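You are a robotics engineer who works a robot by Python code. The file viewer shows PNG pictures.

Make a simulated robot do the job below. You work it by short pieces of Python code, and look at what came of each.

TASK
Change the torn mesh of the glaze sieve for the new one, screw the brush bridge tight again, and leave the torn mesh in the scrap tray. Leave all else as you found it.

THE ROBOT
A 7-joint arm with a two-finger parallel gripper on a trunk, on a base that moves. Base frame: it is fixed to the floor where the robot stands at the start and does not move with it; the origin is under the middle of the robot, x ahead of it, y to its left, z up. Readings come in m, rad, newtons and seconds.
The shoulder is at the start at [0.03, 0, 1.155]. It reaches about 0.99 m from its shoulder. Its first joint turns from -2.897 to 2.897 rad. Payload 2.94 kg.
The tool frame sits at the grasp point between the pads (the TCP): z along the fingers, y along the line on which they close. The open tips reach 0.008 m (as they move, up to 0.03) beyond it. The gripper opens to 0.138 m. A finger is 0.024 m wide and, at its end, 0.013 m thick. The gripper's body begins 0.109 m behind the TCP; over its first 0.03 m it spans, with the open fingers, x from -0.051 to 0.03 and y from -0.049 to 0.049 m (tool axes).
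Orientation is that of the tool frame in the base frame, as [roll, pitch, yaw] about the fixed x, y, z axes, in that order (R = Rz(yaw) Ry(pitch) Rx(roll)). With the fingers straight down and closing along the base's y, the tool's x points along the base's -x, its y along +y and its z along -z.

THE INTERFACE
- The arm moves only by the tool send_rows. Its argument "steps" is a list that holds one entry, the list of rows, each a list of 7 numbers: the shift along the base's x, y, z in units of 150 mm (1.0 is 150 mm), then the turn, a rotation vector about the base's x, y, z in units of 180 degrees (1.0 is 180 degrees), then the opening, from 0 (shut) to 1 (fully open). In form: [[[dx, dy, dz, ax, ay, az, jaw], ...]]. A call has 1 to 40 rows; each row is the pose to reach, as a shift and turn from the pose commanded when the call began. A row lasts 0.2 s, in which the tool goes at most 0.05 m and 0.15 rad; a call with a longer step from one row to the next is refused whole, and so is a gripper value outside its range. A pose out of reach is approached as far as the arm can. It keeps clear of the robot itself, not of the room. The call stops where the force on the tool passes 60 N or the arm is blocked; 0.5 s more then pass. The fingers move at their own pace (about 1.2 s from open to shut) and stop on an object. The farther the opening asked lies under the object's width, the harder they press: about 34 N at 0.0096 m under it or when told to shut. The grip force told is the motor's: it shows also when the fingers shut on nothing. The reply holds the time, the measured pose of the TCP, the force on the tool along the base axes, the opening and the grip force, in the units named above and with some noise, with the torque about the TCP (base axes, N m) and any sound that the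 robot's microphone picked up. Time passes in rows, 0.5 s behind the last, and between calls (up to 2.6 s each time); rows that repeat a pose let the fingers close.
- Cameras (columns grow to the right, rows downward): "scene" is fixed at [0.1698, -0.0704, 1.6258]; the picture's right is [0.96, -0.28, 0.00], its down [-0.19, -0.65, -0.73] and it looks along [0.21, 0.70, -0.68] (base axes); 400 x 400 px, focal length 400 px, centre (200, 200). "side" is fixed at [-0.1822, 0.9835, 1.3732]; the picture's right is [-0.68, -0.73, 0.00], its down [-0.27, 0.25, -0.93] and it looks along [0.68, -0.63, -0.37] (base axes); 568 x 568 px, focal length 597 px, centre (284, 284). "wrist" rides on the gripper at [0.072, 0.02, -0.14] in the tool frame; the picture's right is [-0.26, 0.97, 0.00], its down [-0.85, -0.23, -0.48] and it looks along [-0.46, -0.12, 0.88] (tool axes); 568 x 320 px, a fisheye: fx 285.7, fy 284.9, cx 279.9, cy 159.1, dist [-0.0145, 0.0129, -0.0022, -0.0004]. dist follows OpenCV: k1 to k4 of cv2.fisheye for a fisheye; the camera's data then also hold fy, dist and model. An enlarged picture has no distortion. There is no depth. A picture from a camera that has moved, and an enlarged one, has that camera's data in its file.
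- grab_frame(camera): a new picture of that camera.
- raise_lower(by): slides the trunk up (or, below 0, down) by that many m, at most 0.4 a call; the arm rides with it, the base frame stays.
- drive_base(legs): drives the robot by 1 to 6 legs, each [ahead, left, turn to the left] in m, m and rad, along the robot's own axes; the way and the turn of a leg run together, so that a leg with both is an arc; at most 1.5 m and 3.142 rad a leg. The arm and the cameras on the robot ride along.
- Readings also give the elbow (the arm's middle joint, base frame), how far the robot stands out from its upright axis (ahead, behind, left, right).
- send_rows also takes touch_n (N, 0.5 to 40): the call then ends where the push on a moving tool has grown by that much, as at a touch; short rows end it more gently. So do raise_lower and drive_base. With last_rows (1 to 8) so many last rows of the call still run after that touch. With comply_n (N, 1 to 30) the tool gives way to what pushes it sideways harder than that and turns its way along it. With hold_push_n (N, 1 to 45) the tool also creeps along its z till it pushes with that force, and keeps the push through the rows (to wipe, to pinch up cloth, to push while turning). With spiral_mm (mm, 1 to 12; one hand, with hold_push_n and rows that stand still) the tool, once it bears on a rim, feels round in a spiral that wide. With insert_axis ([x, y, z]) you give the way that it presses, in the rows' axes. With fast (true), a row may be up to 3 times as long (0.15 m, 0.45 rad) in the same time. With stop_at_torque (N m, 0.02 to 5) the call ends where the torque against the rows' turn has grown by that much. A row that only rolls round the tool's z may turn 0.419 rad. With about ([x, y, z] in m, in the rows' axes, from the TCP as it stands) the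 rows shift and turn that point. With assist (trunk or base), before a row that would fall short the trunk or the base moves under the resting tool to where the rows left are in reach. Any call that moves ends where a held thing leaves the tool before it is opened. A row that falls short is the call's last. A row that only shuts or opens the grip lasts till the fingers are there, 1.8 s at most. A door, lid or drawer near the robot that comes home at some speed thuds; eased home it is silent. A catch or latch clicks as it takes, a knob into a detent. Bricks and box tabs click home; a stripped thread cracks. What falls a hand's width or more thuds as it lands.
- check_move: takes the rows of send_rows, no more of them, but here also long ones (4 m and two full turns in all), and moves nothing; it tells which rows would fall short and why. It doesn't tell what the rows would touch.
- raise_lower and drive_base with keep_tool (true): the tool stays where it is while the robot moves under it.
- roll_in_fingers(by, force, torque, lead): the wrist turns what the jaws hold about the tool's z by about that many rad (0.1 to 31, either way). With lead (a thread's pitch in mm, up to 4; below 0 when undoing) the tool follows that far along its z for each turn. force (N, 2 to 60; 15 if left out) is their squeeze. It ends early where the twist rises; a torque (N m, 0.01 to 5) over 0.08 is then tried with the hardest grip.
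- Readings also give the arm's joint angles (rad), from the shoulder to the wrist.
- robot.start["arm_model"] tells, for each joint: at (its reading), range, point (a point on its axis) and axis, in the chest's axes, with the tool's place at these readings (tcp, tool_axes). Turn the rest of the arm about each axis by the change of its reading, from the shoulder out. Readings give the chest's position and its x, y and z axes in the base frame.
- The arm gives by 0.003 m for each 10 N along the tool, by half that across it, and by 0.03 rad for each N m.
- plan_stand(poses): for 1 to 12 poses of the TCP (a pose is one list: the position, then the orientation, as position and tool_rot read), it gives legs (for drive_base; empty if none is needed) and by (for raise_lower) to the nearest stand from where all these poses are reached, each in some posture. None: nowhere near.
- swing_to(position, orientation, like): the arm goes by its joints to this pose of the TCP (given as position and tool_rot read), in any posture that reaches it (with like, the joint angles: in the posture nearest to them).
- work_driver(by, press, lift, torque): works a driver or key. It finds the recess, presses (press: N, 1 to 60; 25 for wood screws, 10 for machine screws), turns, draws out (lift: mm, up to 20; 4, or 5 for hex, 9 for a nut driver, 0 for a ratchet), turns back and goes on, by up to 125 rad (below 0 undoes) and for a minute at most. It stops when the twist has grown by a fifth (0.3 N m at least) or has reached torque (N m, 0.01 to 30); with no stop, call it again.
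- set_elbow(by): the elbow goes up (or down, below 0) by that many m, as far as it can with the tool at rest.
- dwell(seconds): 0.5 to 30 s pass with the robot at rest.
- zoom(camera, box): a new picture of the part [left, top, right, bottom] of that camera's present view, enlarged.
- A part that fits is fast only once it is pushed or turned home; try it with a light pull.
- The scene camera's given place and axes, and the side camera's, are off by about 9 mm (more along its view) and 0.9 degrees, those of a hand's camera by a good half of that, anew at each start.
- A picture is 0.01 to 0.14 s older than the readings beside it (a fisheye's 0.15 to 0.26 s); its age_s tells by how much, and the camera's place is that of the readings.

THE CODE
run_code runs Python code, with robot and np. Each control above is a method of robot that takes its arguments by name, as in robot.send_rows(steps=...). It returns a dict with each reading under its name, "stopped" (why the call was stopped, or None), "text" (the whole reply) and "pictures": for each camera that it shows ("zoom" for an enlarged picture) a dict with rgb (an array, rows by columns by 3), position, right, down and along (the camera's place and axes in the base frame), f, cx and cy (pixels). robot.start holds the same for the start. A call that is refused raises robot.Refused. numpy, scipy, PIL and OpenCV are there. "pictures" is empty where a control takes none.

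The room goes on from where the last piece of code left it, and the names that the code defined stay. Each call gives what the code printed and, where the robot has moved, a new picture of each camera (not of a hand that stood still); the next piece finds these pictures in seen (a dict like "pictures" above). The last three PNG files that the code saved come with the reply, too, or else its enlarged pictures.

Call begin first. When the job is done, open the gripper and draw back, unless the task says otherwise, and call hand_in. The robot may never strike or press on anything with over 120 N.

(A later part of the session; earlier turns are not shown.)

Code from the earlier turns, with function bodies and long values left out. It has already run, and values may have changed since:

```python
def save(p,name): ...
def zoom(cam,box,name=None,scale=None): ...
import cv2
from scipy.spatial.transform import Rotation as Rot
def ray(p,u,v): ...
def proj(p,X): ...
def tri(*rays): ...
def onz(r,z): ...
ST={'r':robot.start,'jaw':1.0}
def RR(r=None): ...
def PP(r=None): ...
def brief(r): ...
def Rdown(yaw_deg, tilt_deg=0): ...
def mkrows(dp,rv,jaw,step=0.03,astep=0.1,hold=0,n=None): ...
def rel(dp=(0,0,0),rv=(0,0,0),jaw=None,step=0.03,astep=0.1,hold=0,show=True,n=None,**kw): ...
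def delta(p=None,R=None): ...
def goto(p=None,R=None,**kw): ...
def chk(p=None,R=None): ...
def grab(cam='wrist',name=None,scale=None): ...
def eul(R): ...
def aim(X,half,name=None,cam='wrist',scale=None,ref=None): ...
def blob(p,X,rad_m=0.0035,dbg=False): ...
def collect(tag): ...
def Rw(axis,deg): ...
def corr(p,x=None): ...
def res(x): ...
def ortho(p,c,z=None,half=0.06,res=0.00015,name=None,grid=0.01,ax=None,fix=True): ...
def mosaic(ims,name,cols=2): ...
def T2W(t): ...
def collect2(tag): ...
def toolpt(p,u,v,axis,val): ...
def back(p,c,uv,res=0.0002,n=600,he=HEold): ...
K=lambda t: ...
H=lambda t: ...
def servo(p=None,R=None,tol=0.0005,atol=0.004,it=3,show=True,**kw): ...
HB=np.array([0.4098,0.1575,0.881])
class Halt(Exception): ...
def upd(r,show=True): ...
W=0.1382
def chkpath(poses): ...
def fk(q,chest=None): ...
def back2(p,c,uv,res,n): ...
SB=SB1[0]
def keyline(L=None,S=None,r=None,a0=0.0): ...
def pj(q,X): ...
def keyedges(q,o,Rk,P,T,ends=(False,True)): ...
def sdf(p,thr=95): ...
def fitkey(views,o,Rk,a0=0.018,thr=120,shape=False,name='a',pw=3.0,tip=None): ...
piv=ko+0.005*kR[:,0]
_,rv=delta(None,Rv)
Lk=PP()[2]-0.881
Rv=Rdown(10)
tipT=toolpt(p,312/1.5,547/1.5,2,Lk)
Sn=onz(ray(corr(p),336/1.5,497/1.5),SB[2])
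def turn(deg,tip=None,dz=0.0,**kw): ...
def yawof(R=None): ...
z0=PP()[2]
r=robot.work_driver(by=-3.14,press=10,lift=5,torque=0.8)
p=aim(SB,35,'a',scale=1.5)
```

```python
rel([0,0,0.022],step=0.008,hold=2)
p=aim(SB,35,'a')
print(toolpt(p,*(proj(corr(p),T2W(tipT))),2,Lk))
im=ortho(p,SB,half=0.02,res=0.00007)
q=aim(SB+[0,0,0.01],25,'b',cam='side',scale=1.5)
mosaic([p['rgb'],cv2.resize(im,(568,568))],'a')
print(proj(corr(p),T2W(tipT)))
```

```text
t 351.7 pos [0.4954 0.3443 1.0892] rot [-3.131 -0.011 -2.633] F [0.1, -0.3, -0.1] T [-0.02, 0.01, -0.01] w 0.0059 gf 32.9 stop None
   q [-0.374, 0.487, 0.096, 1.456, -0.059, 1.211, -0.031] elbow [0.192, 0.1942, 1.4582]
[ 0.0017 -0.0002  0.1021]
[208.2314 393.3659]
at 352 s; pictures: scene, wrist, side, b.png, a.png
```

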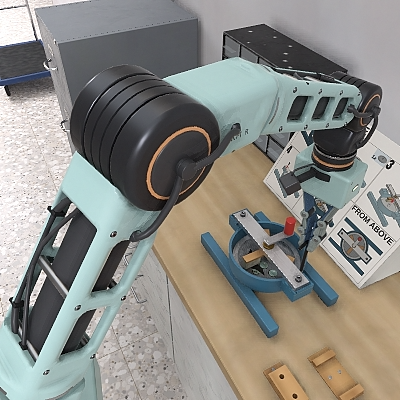

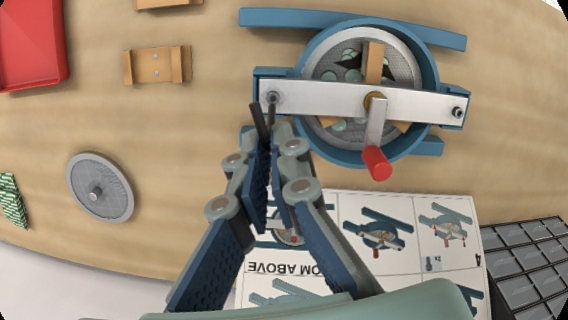

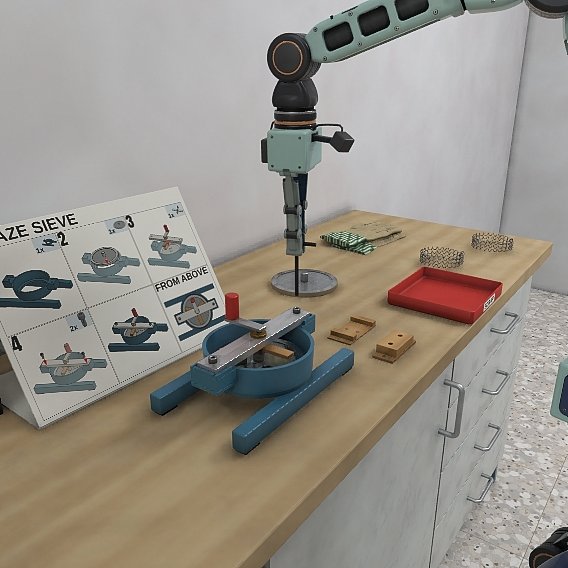

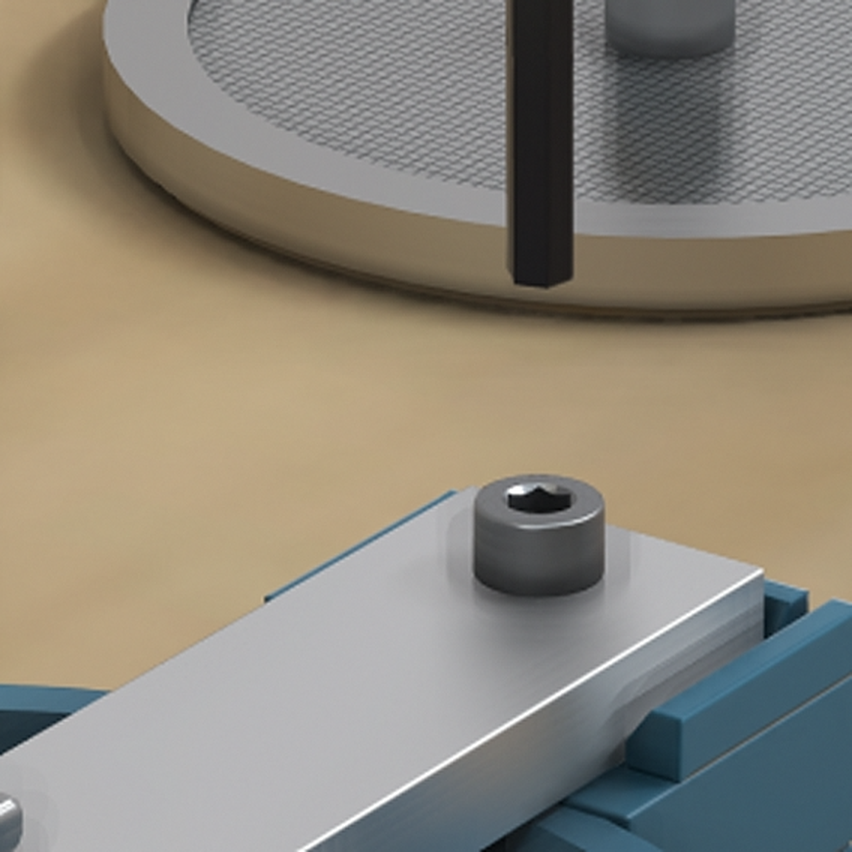

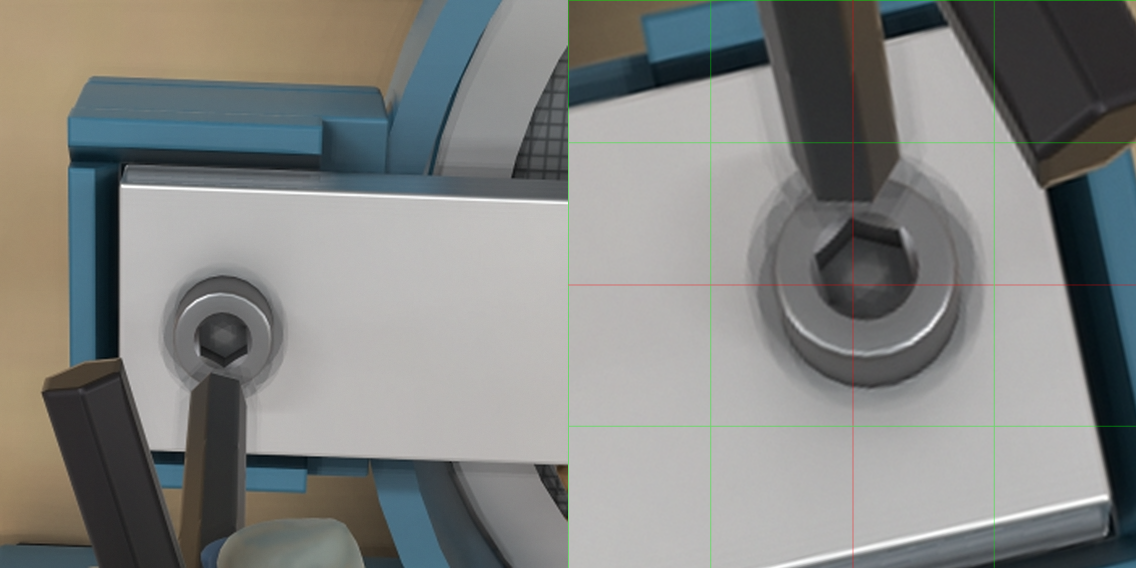

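```python
SB=np.array([0.4932,0.3432,0.9632])
Rv=Rdown(16.5)
servo(SB+[0,0,0.012]-Rv@tipT,Rv)
p=aim(SB,25,'a',scale=2)
print(proj(corr(p),T2W(tipT))*2,proj(corr(p),SB)*2)
```

```text
t 354.2 pos [0.4952 0.3454 1.0772] rot [-3.137 -0.003 -2.856] F [0.1, -0.7, -0.7] T [0.01, -0.03, -0.01] w 0.0059 gf 33.3 stop None
   q [-0.398, 0.489, 0.056, 1.489, -0.031, 1.168, 0.171] elbow [0.1914, 0.1967, 1.4559]
   err mm [-0.412  -1.4729  0.1   ] deg [ 0.301  -0.0904  0.1364]
[468.3802 705.7507] [457.3354 642.1799]
at 354 s; pictures: scene, wrist, side, a.png
```

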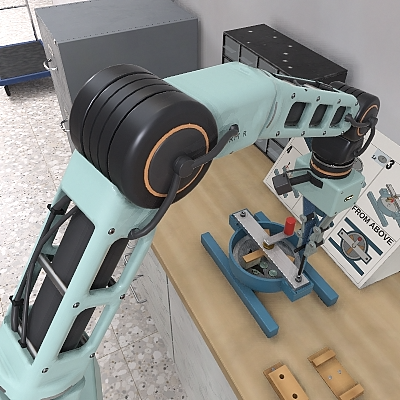

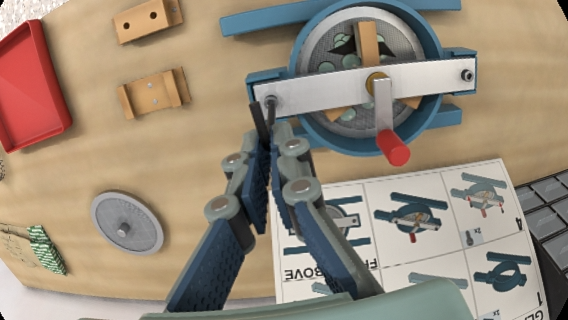

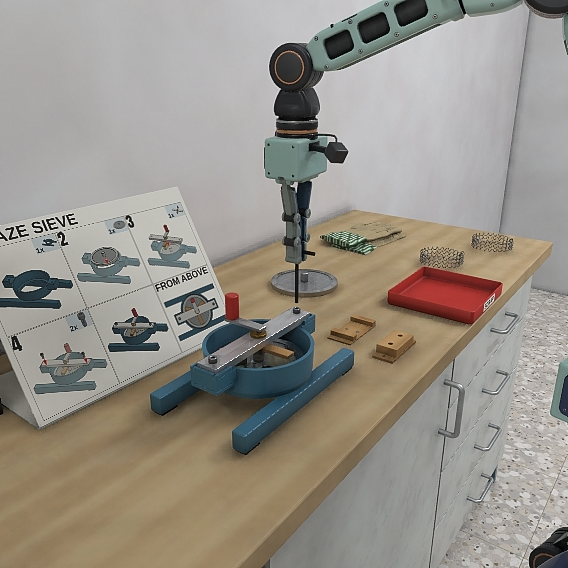

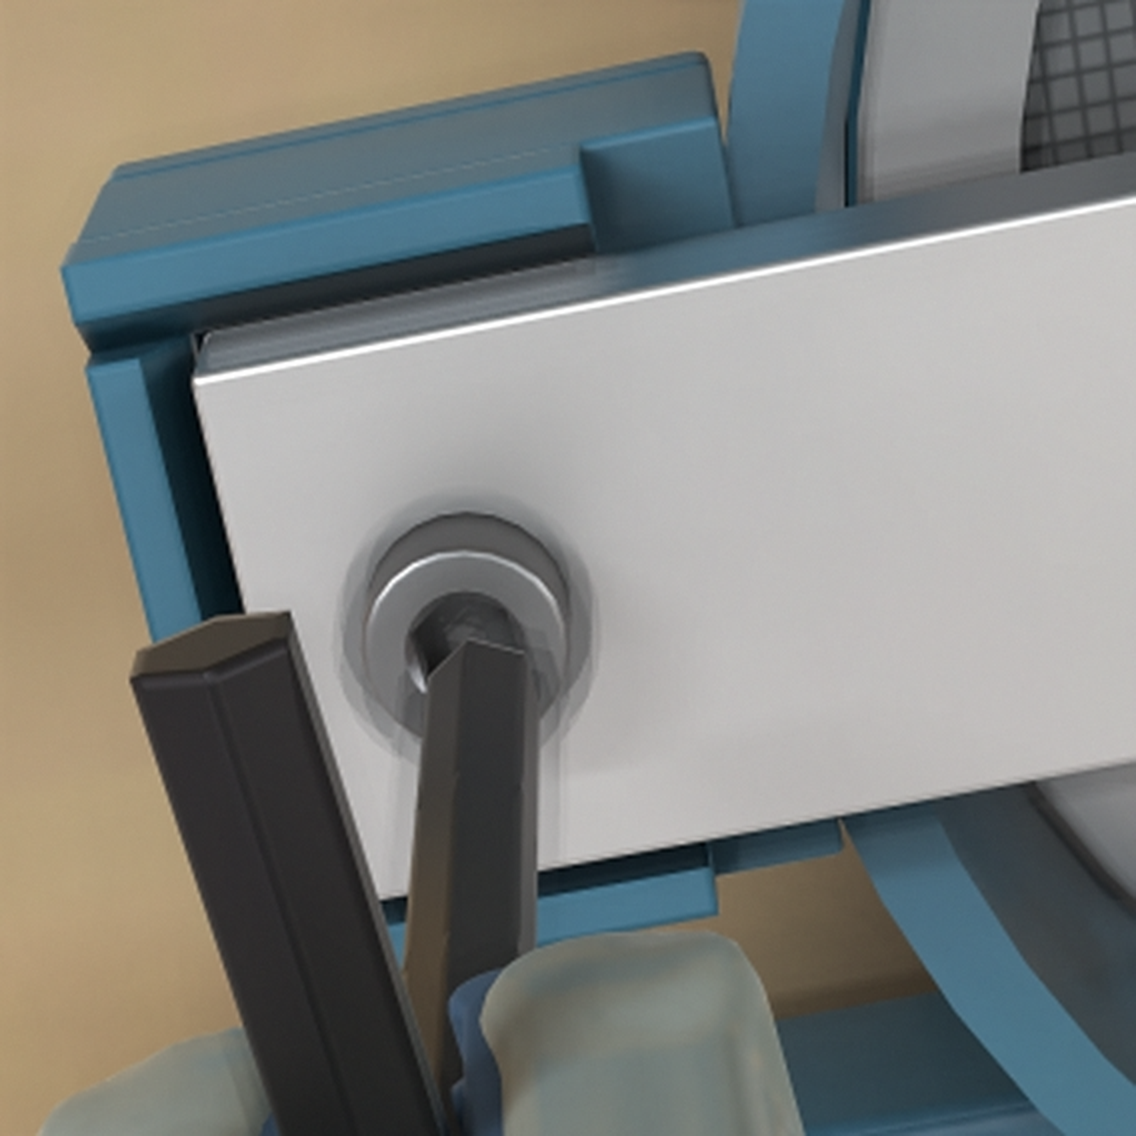

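```python
tipT=toolpt(p,483.5/2,692/2,2,Lk); print(tipT)
Sn=onz(ray(corr(p),465.5/2,645/2),SB[2]); print(Sn,Sn-T2W(tipT))
d=Sn+[0,0,0.002]-T2W(tipT); rel(d,step=0.002,hold=2); print('off',(Sn-T2W(tipT))*1000)
d=Sn-T2W(tipT); rel([d[0]*0.6,d[1]*0.6,-0.008],step=0.0005,touch_n=4.0); print('off',(Sn-T2W(tipT))*1000)
p=aim(SB,25,'a',scale=1.5)
q=aim(SB+[0,0,0.01],25,'b',cam='side',scale=1.5)
```

```text
[0.0023 0.0009 0.1021]
[0.4934 0.3437 0.9632] [ 0.0008 -0.0013 -0.0119]
t 355.9 pos [0.4947 0.3444 1.0671] rot [-3.139 -0.003 -2.856] F [0.0, -0.5, -0.4] T [0.0, -0.02, -0.03] w 0.0059 gf 33.3 stop None
   q [-0.394, 0.497, 0.056, 1.504, -0.031, 1.143, 0.168] elbow [0.1966, 0.1998, 1.4525]
off [ 1.356  -0.5253 -1.8055]
t 360.0 pos [0.4952 0.3434 1.06  ] rot [-3.14  -0.003 -2.855] F [-0.2, 0.7, -0.5] T [0.02, 0.02, 0.02] w 0.0059 gf 33.4 stop stopped in row 17: the force on the tool changed by as much as was asked; the commanded pose now lies on the row's line, as far along as the tool got
   q [-0.393, 0.504, 0.056, 1.51, -0.03, 1.131, 0.166] elbow [0.1984, 0.2005, 1.4532]
off [0.8847 0.3794 5.2938]
at 360 s; pictures: scene, wrist, side, a.png, b.png
```

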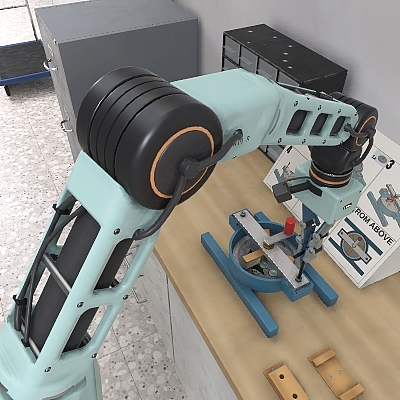

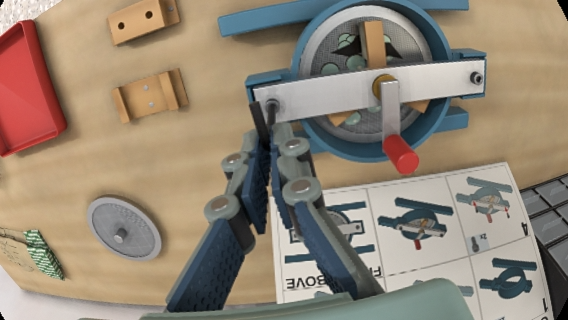

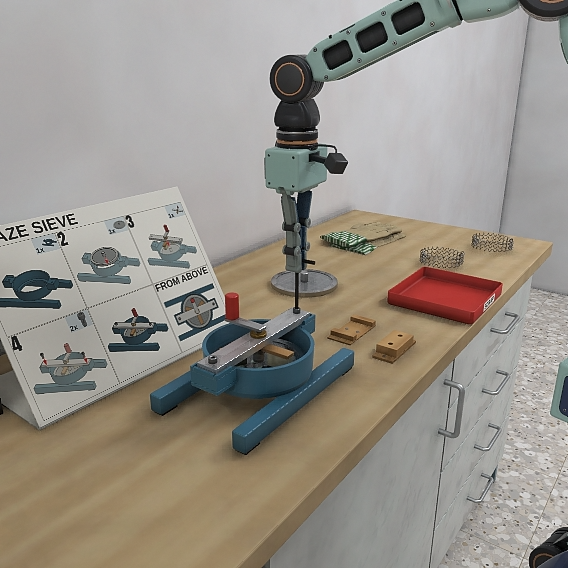

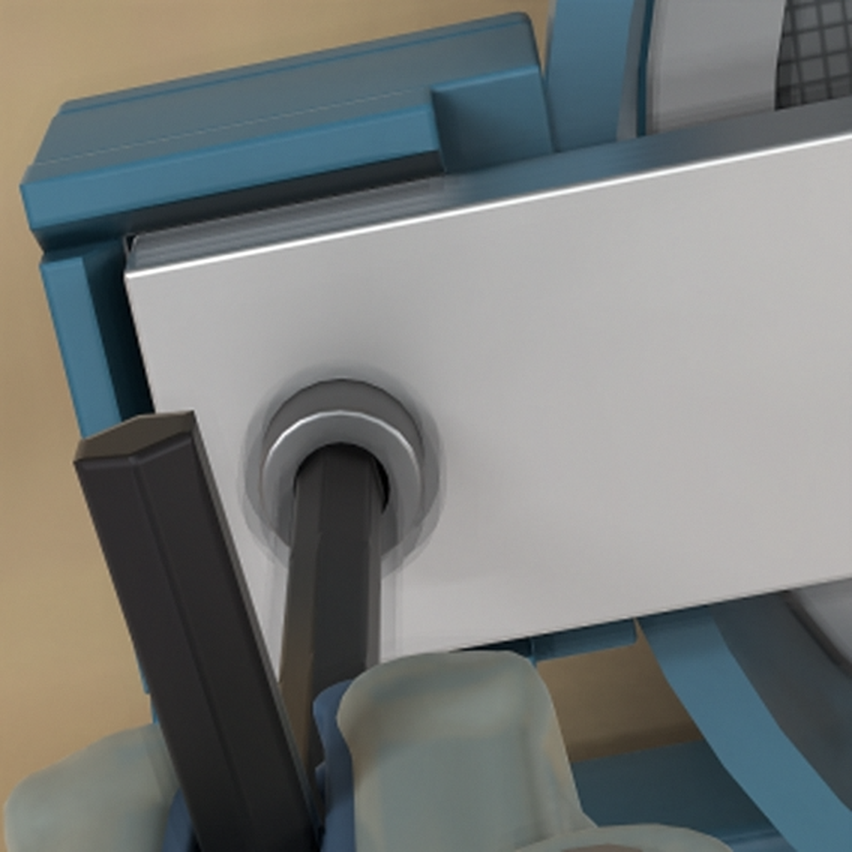

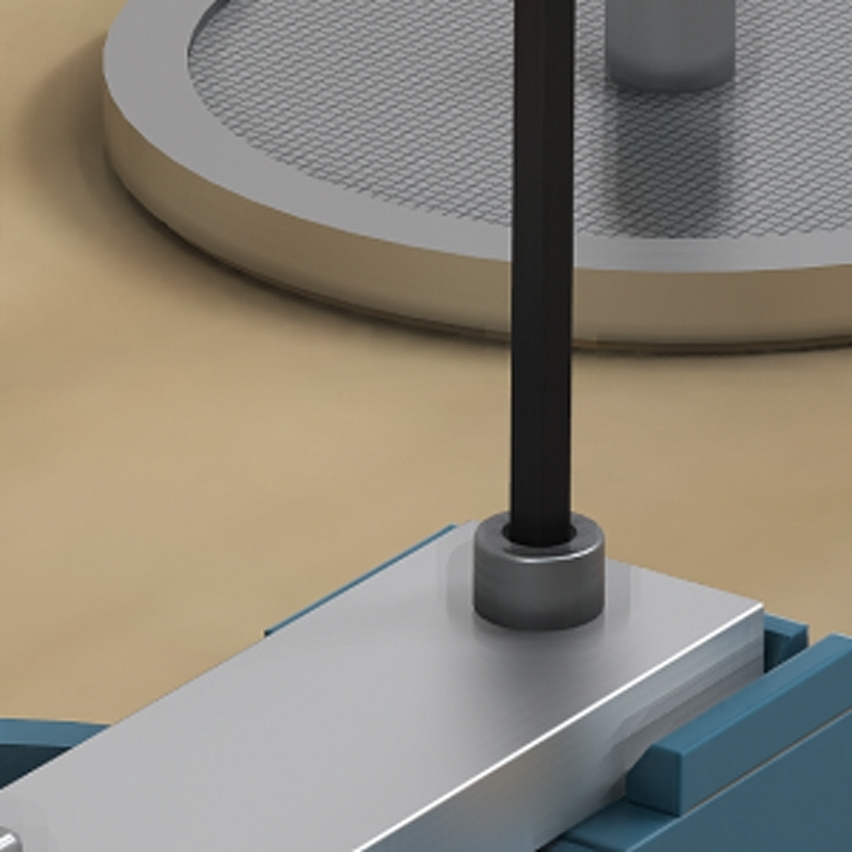

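```python
def log():
    r=ST['r']; tq=np.array(r['ft_torque'])-np.cross(RR()@tipT,np.array(r['force']))
    print('yaw %.1f z %.4f F %s Ttip %s w %.4f gf %.1f'%(yawof(),PP()[2],r['force'],np.round(tq,2),r['width'],r['grip_force']),r['stopped'] or '')
    return tq[2]
rel([0,0,-0.0015],hold=3,show=False); log()
for i in range(10):
    turn(3,hold=3,show=False); t=log()
    if abs(t)>0.9 or ST['r']['width']>0.008: break
p=aim(SB,25,'a',scale=1.5)
q=aim(SB+[0,0,0.04],45,'b',cam='side',scale=1.5)
```

```text
yaw 16.4 z 1.0599 F [-1.1, 1.3, 2.8] Ttip [-0.01  0.02  0.02] w 0.0059 gf 32.5 
yaw 19.6 z 1.0618 F [0.2, 1.7, 4.1] Ttip [-0.02  0.11 -0.03] w 0.0059 gf 33.7 
yaw 22.2 z 1.0618 F [-1.8, 1.6, 5.1] Ttip [-0.09 -0.1  -0.02] w 0.0059 gf 32.5 
yaw 25.3 z 1.0618 F [-2.2, 0.4, 3.9] Ttip [-0.07 -0.11 -0.17] w 0.0059 gf 32.6 
yaw 28.0 z 1.0618 F [-1.3, 1.4, 4.3] Ttip [-0.21 -0.03 -0.14] w 0.0059 gf 33.1 
yaw 31.4 z 1.0618 F [-1.8, 0.1, 4.5] Ttip [-0.01 -0.12 -0.08] w 0.0059 gf 33.4 
yaw 34.2 z 1.0618 F [-0.4, 0.1, 3.7] Ttip [-0.01 -0.04 -0.07] w 0.0059 gf 33.8 
yaw 37.2 z 1.0618 F [-0.9, 1.1, 3.0] Ttip [-0.09  0.03 -0.1 ] w 0.0059 gf 33.3 
yaw 40.5 z 1.0612 F [-1.6, 1.1, 1.7] Ttip [-0.11 -0.07 -0.05] w 0.0059 gf 33.1 
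yaw 43.4 z 1.0607 F [-1.1, 0.4, 2.2] Ttip [-0.04 -0.03 -0.02] w 0.0059 gf 33.3 
yaw 46.3 z 1.0607 F [-1.5, -1.6, 3.2] Ttip [ 0.11 -0.08 -0.02] w 0.0059 gf 32.8
at 370 s; pictures: scene, wrist, side, a.png, b.png
```

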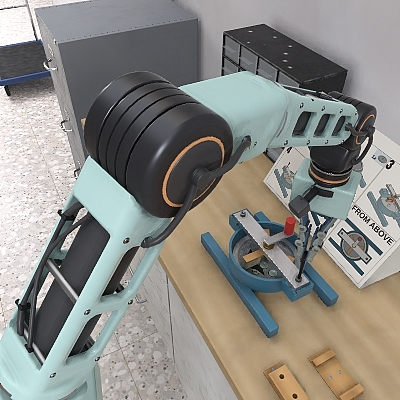

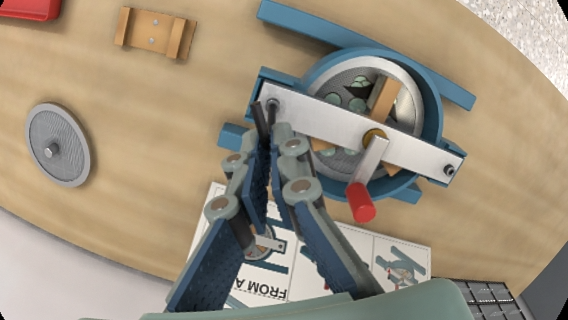

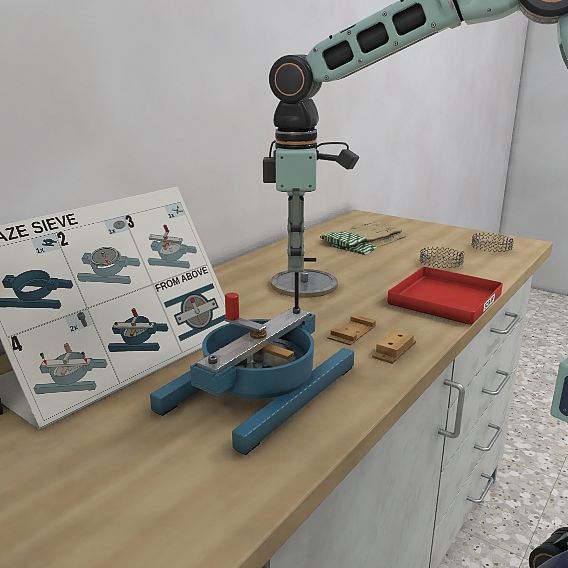

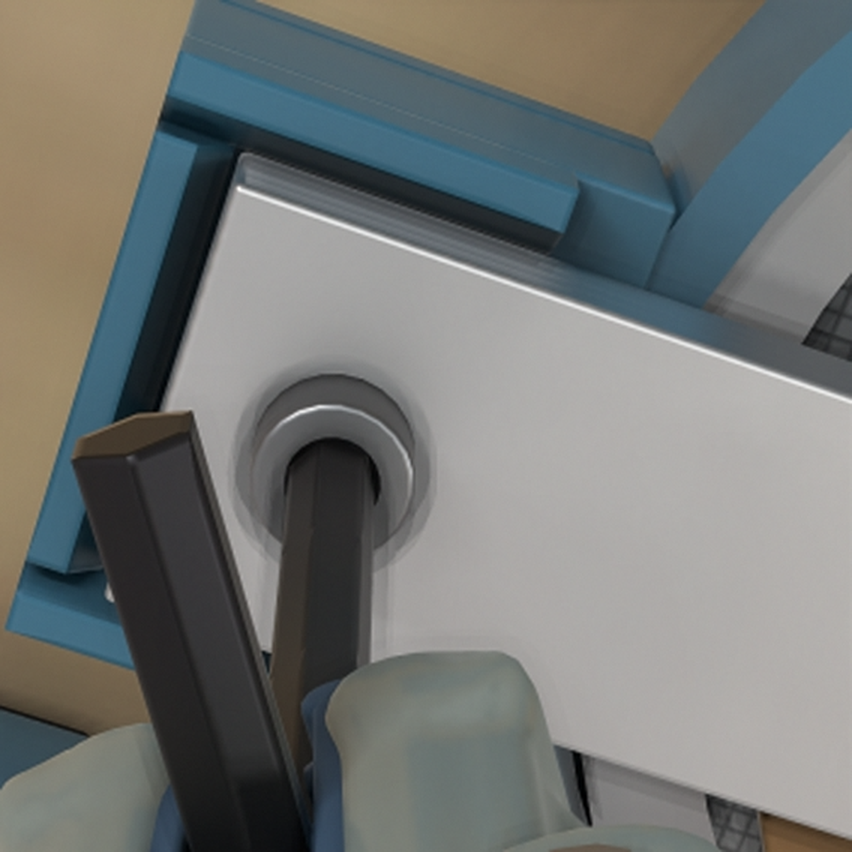

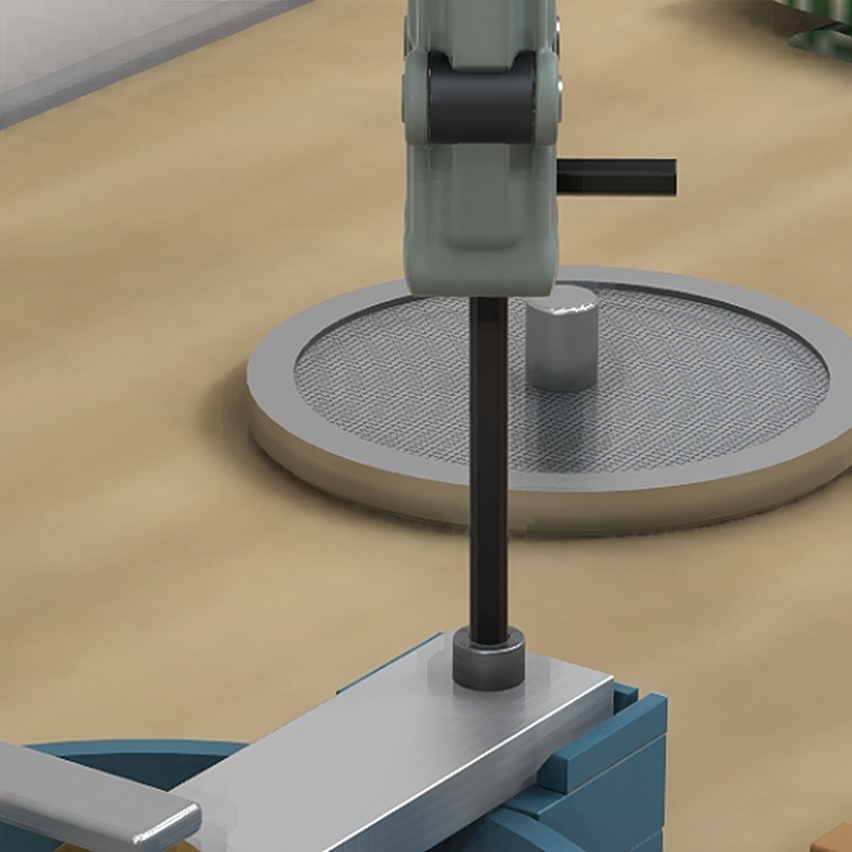

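```python
for i in range(4):
    turn(25,dz=0.0001,hold=2,show=False,astep=0.08); log()
rel([0,0,0.012],step=0.002,hold=1,show=False); log()
rel([0,0,0.01],step=0.005,hold=1,show=False)
q=aim(SB+[0,0,0.01],25,'b',cam='side',scale=1.5)
goto([SB[0],SB[1],1.14],Rdown(80),show=False,astep=0.13)
SA=np.array([0.4495,0.5503,0.962])
Rv=Rdown(20)
goto(SA+[0,0,0.07]-Rv@tipT,Rv,show=False,astep=0.13)
goto(SA+[0,0,0.025]-Rv@tipT,Rv,hold=3)
p=aim(SA,25,'sa')
im=ortho(p,SA,half=0.02,res=0.00007)
mosaic([p['rgb'],cv2.resize(im,(568,568))],'a')
q=aim(SA+[0,0,0.01],25,'c',cam='side',scale=1.5)
print(proj(corr(p),T2W(tipT)),proj(corr(p),SA))
```

```text
yaw 71.7 z 1.0605 F [0.0, -0.4, 1.7] Ttip [ 0.02 -0.01 -0.04] w 0.0059 gf 32.7 
yaw 96.6 z 1.0603 F [0.3, 1.0, 4.6] Ttip [-0.06 -0.03 -0.  ] w 0.0059 gf 33.2 
yaw 121.3 z 1.0610 F [1.6, -0.2, 2.8] Ttip [0.05 0.08 0.01] w 0.0059 gf 33.1 
yaw 146.7 z 1.0607 F [0.6, 0.2, 6.1] Ttip [-0.05  0.04 -0.01] w 0.0059 gf 33.4 
yaw 146.5 z 1.0714 F [-0.4, 0.4, -0.9] Ttip [-0.09 -0.03  0.02] w 0.0059 gf 32.9 
t 384.5 pos [0.4526 0.5497 1.09  ] rot [-3.138 -0.006 -2.792] F [0.5, 0.5, -0.4] T [-0.01, -0.03, 0.01] w 0.0059 gf 33.2 stop None
   q [-0.695, 0.745, 0.155, 1.026, -0.108, 1.382, 0.478] elbow [0.2131, 0.2971, 1.397]
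[218.0016 386.4198] [231.0575 324.2271]
at 385 s; pictures: scene, wrist, side, sa.png, a.png, c.png
```

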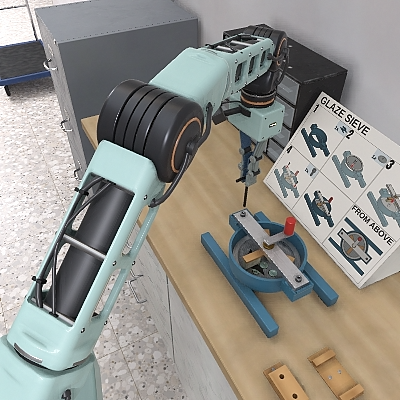

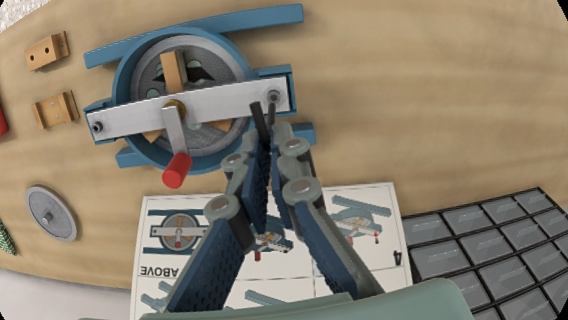

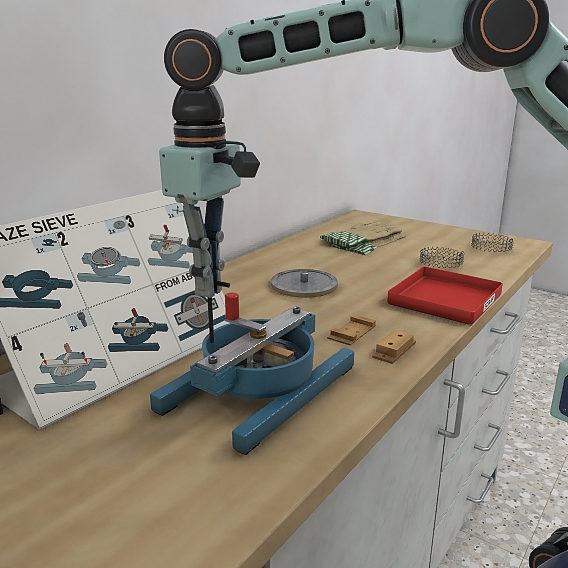

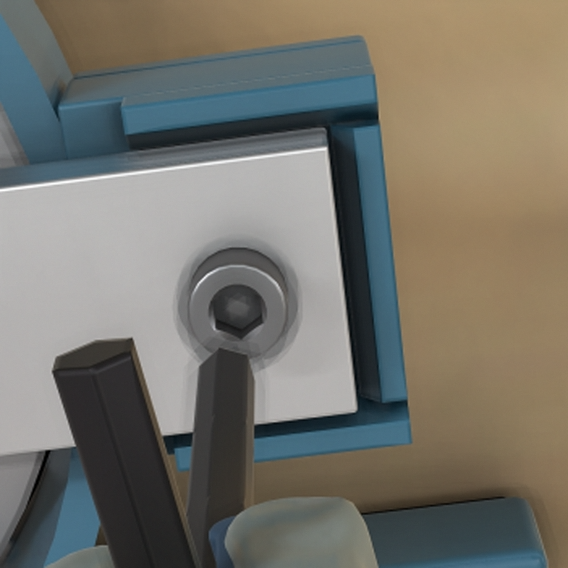

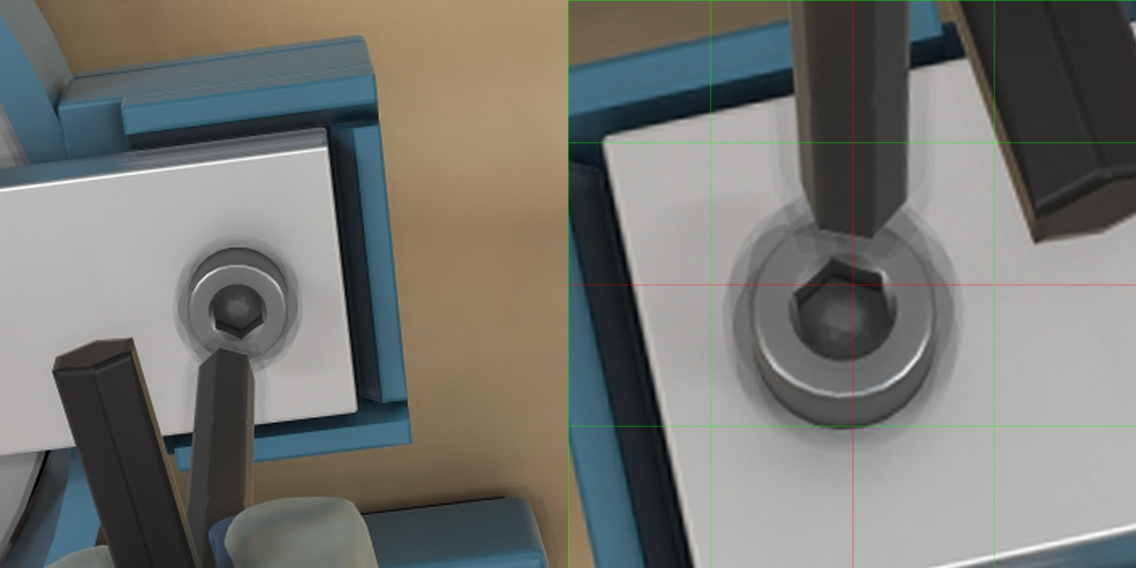

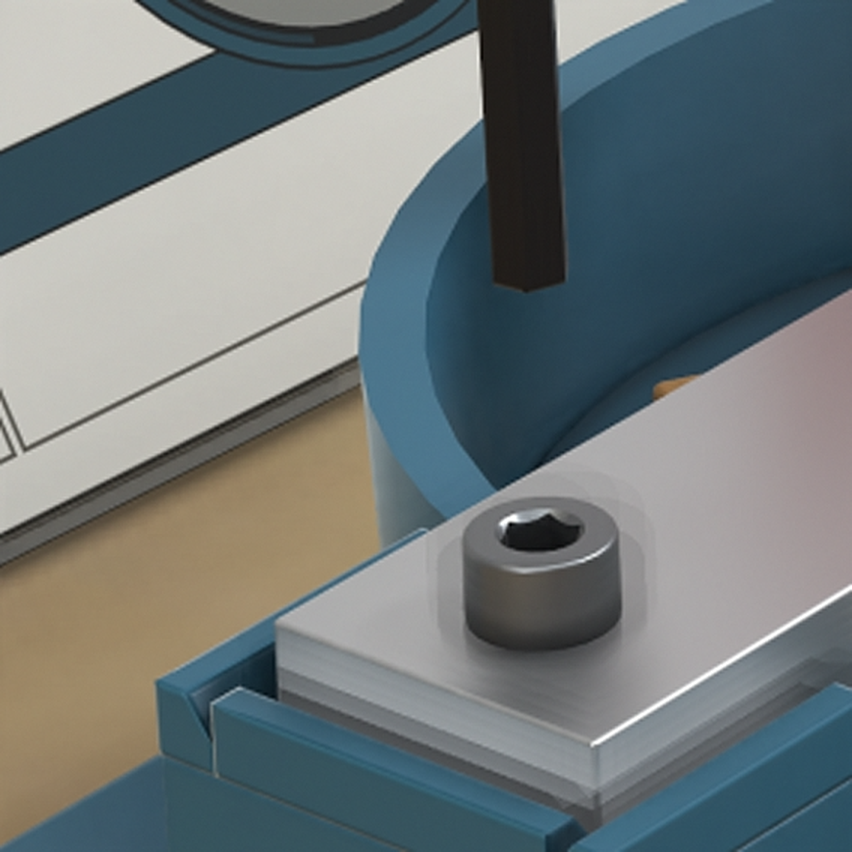

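```python
tipT=toolpt(p,227,374.5,2,Lk); print(tipT)
Sn=onz(ray(corr(p),237.5,311),SA[2]); print(Sn,Sn-T2W(tipT))
def feed(Sn,yaw,depth=0.009,touch=4.0):
    Rv=Rdown(yaw)
    goto(Sn+[0,0,0.006]-Rv@tipT,Rv,step=0.005,hold=2,show=False)
    d=Sn+[0,0,0.002]-T2W(tipT); rel([d[0]*0.8,d[1]*0.8,d[2]],step=0.001,hold=2,show=False); print('off',(Sn-T2W(tipT))*1000)
    d=Sn-T2W(tipT); rel([d[0]*0.6,d[1]*0.6,-depth],step=0.0005,touch_n=touch,show=False); print('off',(Sn-T2W(tipT))*1000); log()
feed(Sn,14)
p=aim(SA,25,'a',scale=1.5)
q=aim(SA+[0,0,0.01],25,'b',cam='side',scale=1.5)
```

```text
[0.0035 0.0023 0.1021]
[0.4477 0.551  0.962 ] [-0.0004  0.0009 -0.0259]
off [-0.3749 -0.6185 -3.2845]
off [-0.1768 -0.9691  4.009 ]
yaw 14.0 z 1.0601 F [-0.5, 0.6, 0.8] Ttip [-0.01 -0.03 -0.01] w 0.0059 gf 32.9 stopped in row 19: the force on the tool changed by as much as was asked; the commanded pose now lies on the row's line, as far along as the tool got
at 392 s; pictures: scene, wrist, side, a.png, b.png
```

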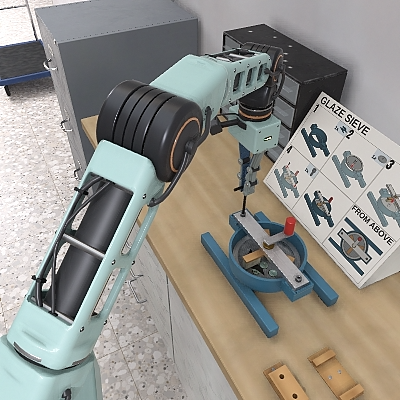

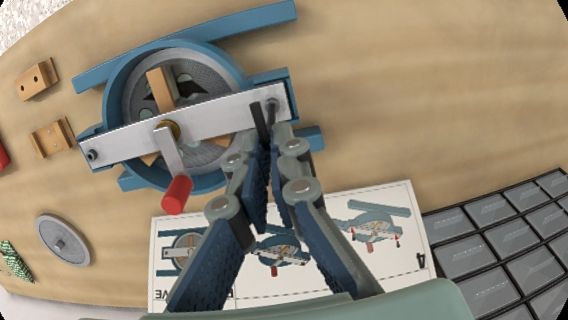

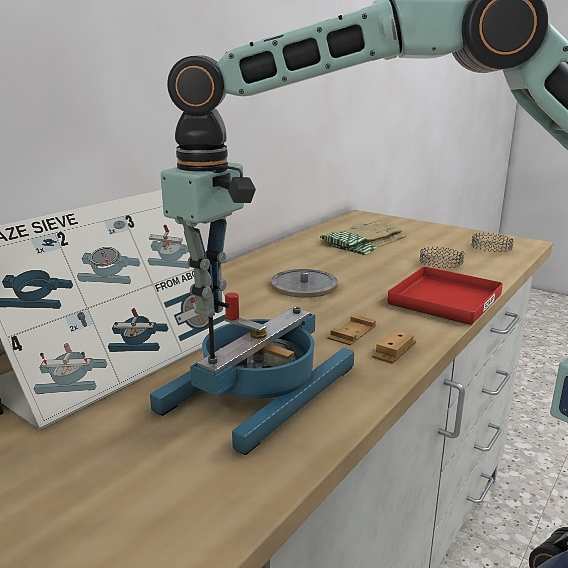

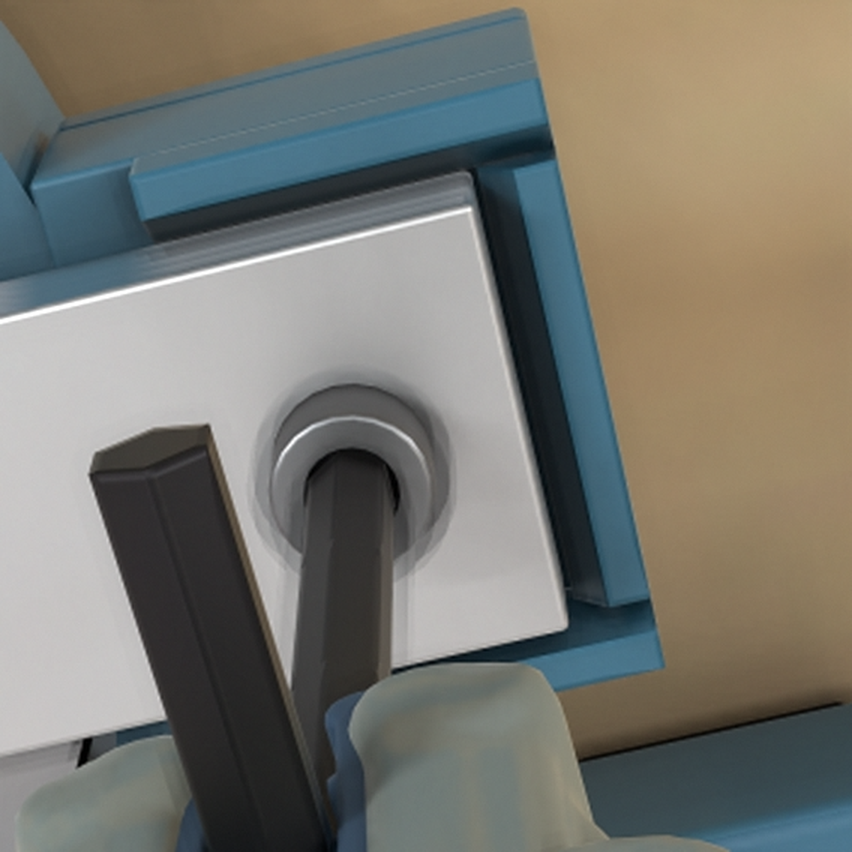

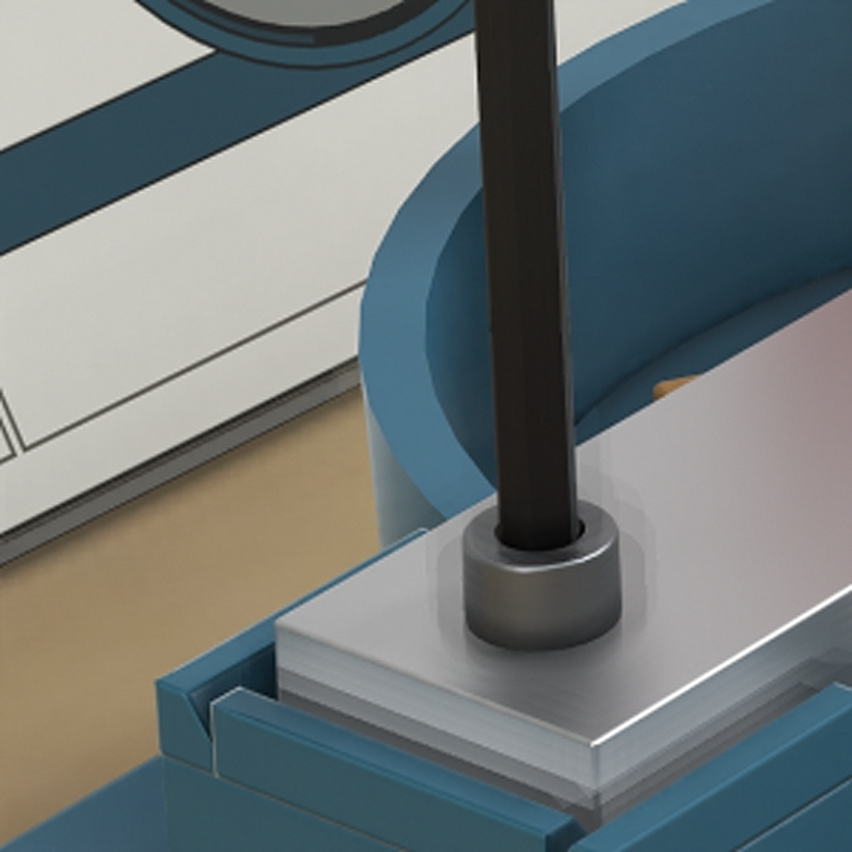

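```python
rel([0,0,-0.001],hold=3,show=False); log()
curve=[]
for i in range(16):
    turn(2,hold=2,show=False)
    ts=[robot.dwell(seconds=0.5)['ft_torque'][2] for k in range(2)]+[ST['r']['ft_torque'][2]]
    curve.append((round(yawof(),1),round(float(np.mean(ts)),3),ST['r']['width']))
    if abs(np.mean(ts))>0.9 or ST['r']['width']>0.008: break
print(curve); log()
```

```text
yaw 13.9 z 1.0600 F [0.0, 0.2, 0.9] Ttip [-0.01  0.05  0.  ] w 0.0059 gf 32.7 
[(np.float64(16.0), -0.01, 0.0059), (np.float64(17.7), -0.053, 0.0059), (np.float64(19.6), -0.12, 0.0059), (np.float64(21.6), -0.127, 0.0059), (np.float64(23.8), -0.113, 0.0059), (np.float64(25.6), -0.1, 0.0059), (np.float64(27.5), -0.11, 0.0059), (np.float64(29.8), -0.087, 0.0059), (np.float64(31.6), -0.09, 0.0059), (np.float64(33.7), -0.097, 0.0059), (np.float64(35.8), -0.08, 0.0059), (np.float64(37.7), -0.077, 0.0059), (np.float64(39.6), -0.073, 0.0059), (np.float64(41.6), -0.09, 0.0059), (np.float64(43.9), -0.033, 0.0059), (np.float64(45.8), -0.06, 0.0059)]
yaw 45.8 z 1.0617 F [-2.2, -2.2, 2.9] Ttip [ 0.06 -0.12 -0.05] w 0.0059 gf 33.3
at 420 s; pictures: scene, wrist, side
```

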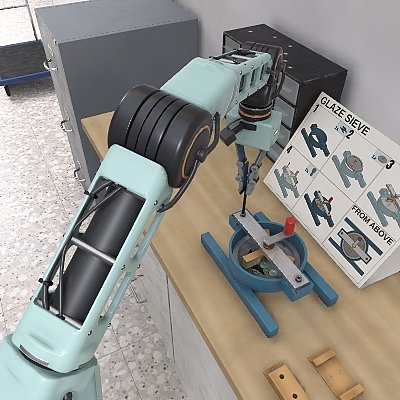

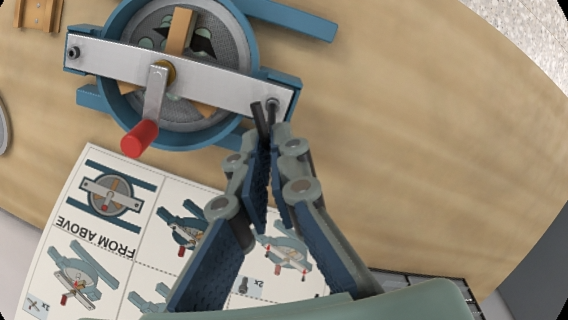

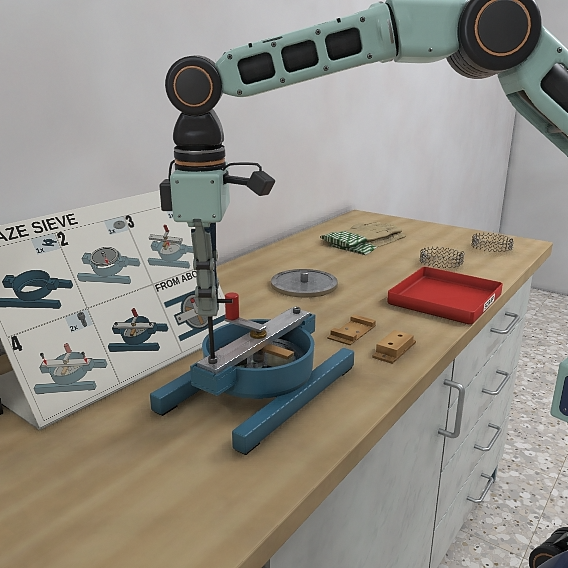

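```python
for i in range(4):
    turn(25,dz=0.0001,hold=2,show=False,astep=0.08); log()
rel([0,0,0.012],step=0.002,hold=1,show=False); log()
goto(PP()+[0,0,0.07],Rdown(110),show=False,astep=0.13)
Rv=Rdown(64)
goto([0.42,0.25,1.14],Rv,show=False,astep=0.13)
goto(HB+[0,0,0.04]-Rv@tipT,Rv,show=False)
goto(HB+[0,0,0.018]-Rv@tipT,Rv,hold=3)
p=aim(HB,25,'a',scale=1.5)
print(proj(corr(p),T2W(tipT))*1.5,proj(corr(p),HB)*1.5)
```

```text
yaw 71.0 z 1.0605 F [-0.1, -2.3, 2.9] Ttip [-0.02  0.03 -0.04] w 0.0059 gf 33.2 
yaw 95.8 z 1.0599 F [0.2, -3.2, 2.9] Ttip [ 0.09 -0.   -0.04] w 0.0059 gf 33.0 
yaw 121.1 z 1.0613 F [1.7, -2.7, 2.3] Ttip [-0.    0.07 -0.01] w 0.0059 gf 32.6 
yaw 146.0 z 1.0620 F [1.9, -2.6, 2.4] Ttip [ 0.01  0.06 -0.05] w 0.0059 gf 33.0 
yaw 146.1 z 1.0710 F [-0.1, -0.4, 0.0] Ttip [ 0.04  0.05 -0.02] w 0.0059 gf 33.4 
t 434.7 pos [0.4147 0.1587 1.0017] rot [ 3.136 -0.004 -2.022] F [0.4, 0.3, 0.4] T [0.01, 0.01, 0.04] w 0.0059 gf 33.5 stop None
   q [0.066, 0.283, 0.187, 2.058, -0.07, 0.815, -0.96] elbow [0.1435, 0.1164, 1.4906]
[332.7784 546.1341] [348.5417 485.7162]
at 435 s; pictures: scene, wrist, side, a.png
```

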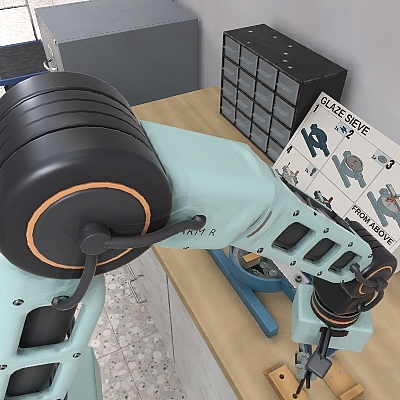

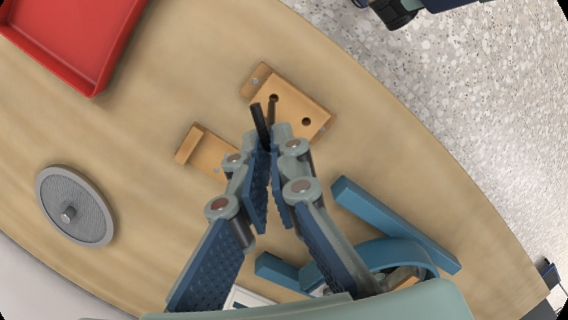

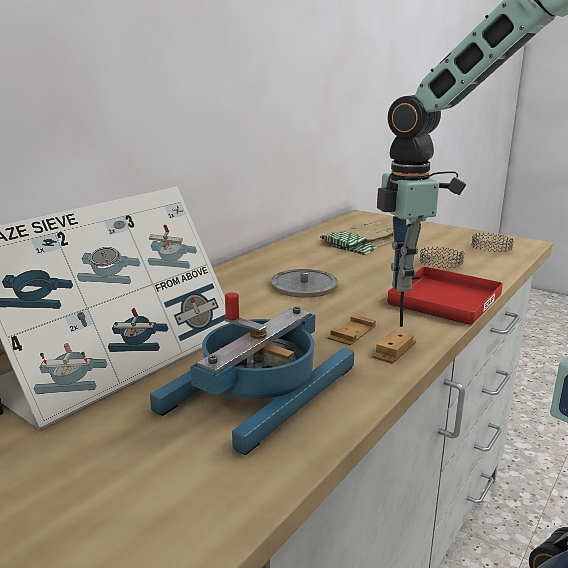

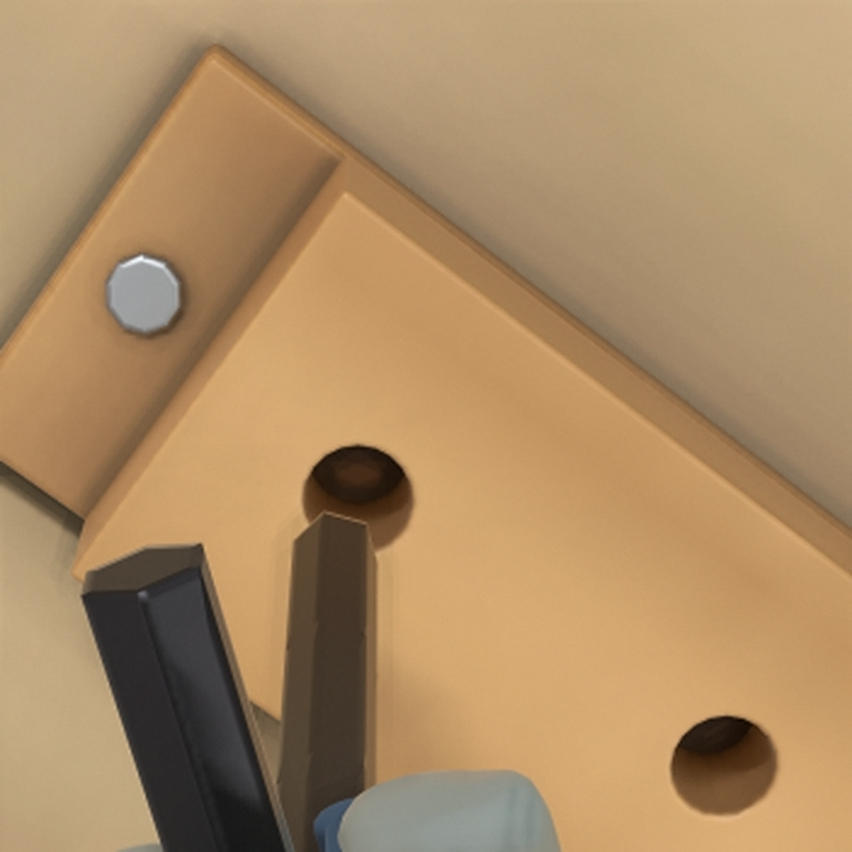

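```python
tipT=toolpt(p,336.5/1.5,550.5/1.5,2,Lk); print(tipT)
Hn=onz(ray(corr(p),358/1.5,498/1.5),0.881); print(Hn)
feed(Hn,64,depth=0.0195,touch=3.0)
assert T2W(tipT)[2]<0.869
piv=T2W(tipT)+[0,0,0.0075]
rv=RR()[:,1]*np.radians(-7.5)
print('top moves along x by',(Rot.from_rotvec(rv).as_matrix()@np.array([0,0,1.]))@RR()[:,0])
rel([0,0,0.0008],rv,astep=0.02,hold=2,about=list(map(float,piv-PP())))
for w in [0.010,0.014,0.024]: rel(jaw=w/W,hold=2,show=False)
p=aim(HB+[0,0,0.04],60,'a',scale=1.5)
aim(HB+[0,0,0.04],45,'b',cam='side',scale=1.5);
```

```text
[0.003  0.0025 0.1021]
[0.4099 0.1588 0.881 ]
off [-0.2343  1.1231 -0.7992]
off [-1.2336 -1.0744  0.8954]
yaw 64.1 z 0.9822 F [-0.6, 0.3, -0.3] Ttip [-0.02 -0.03 -0.01] w 0.0059 gf 33.4 stopped in row 7: the force on the tool changed by as much as was asked; the commanded pose now lies on the row's line, as far along as the tool got
Traceback (most recent call last):
  File "code59", line 5, in <module>
    assert T2W(tipT)[2]<0.869
           ^^^^^^^^^^^^^^^^^^
AssertionError
at 439 s; pictures: scene, wrist, side
```

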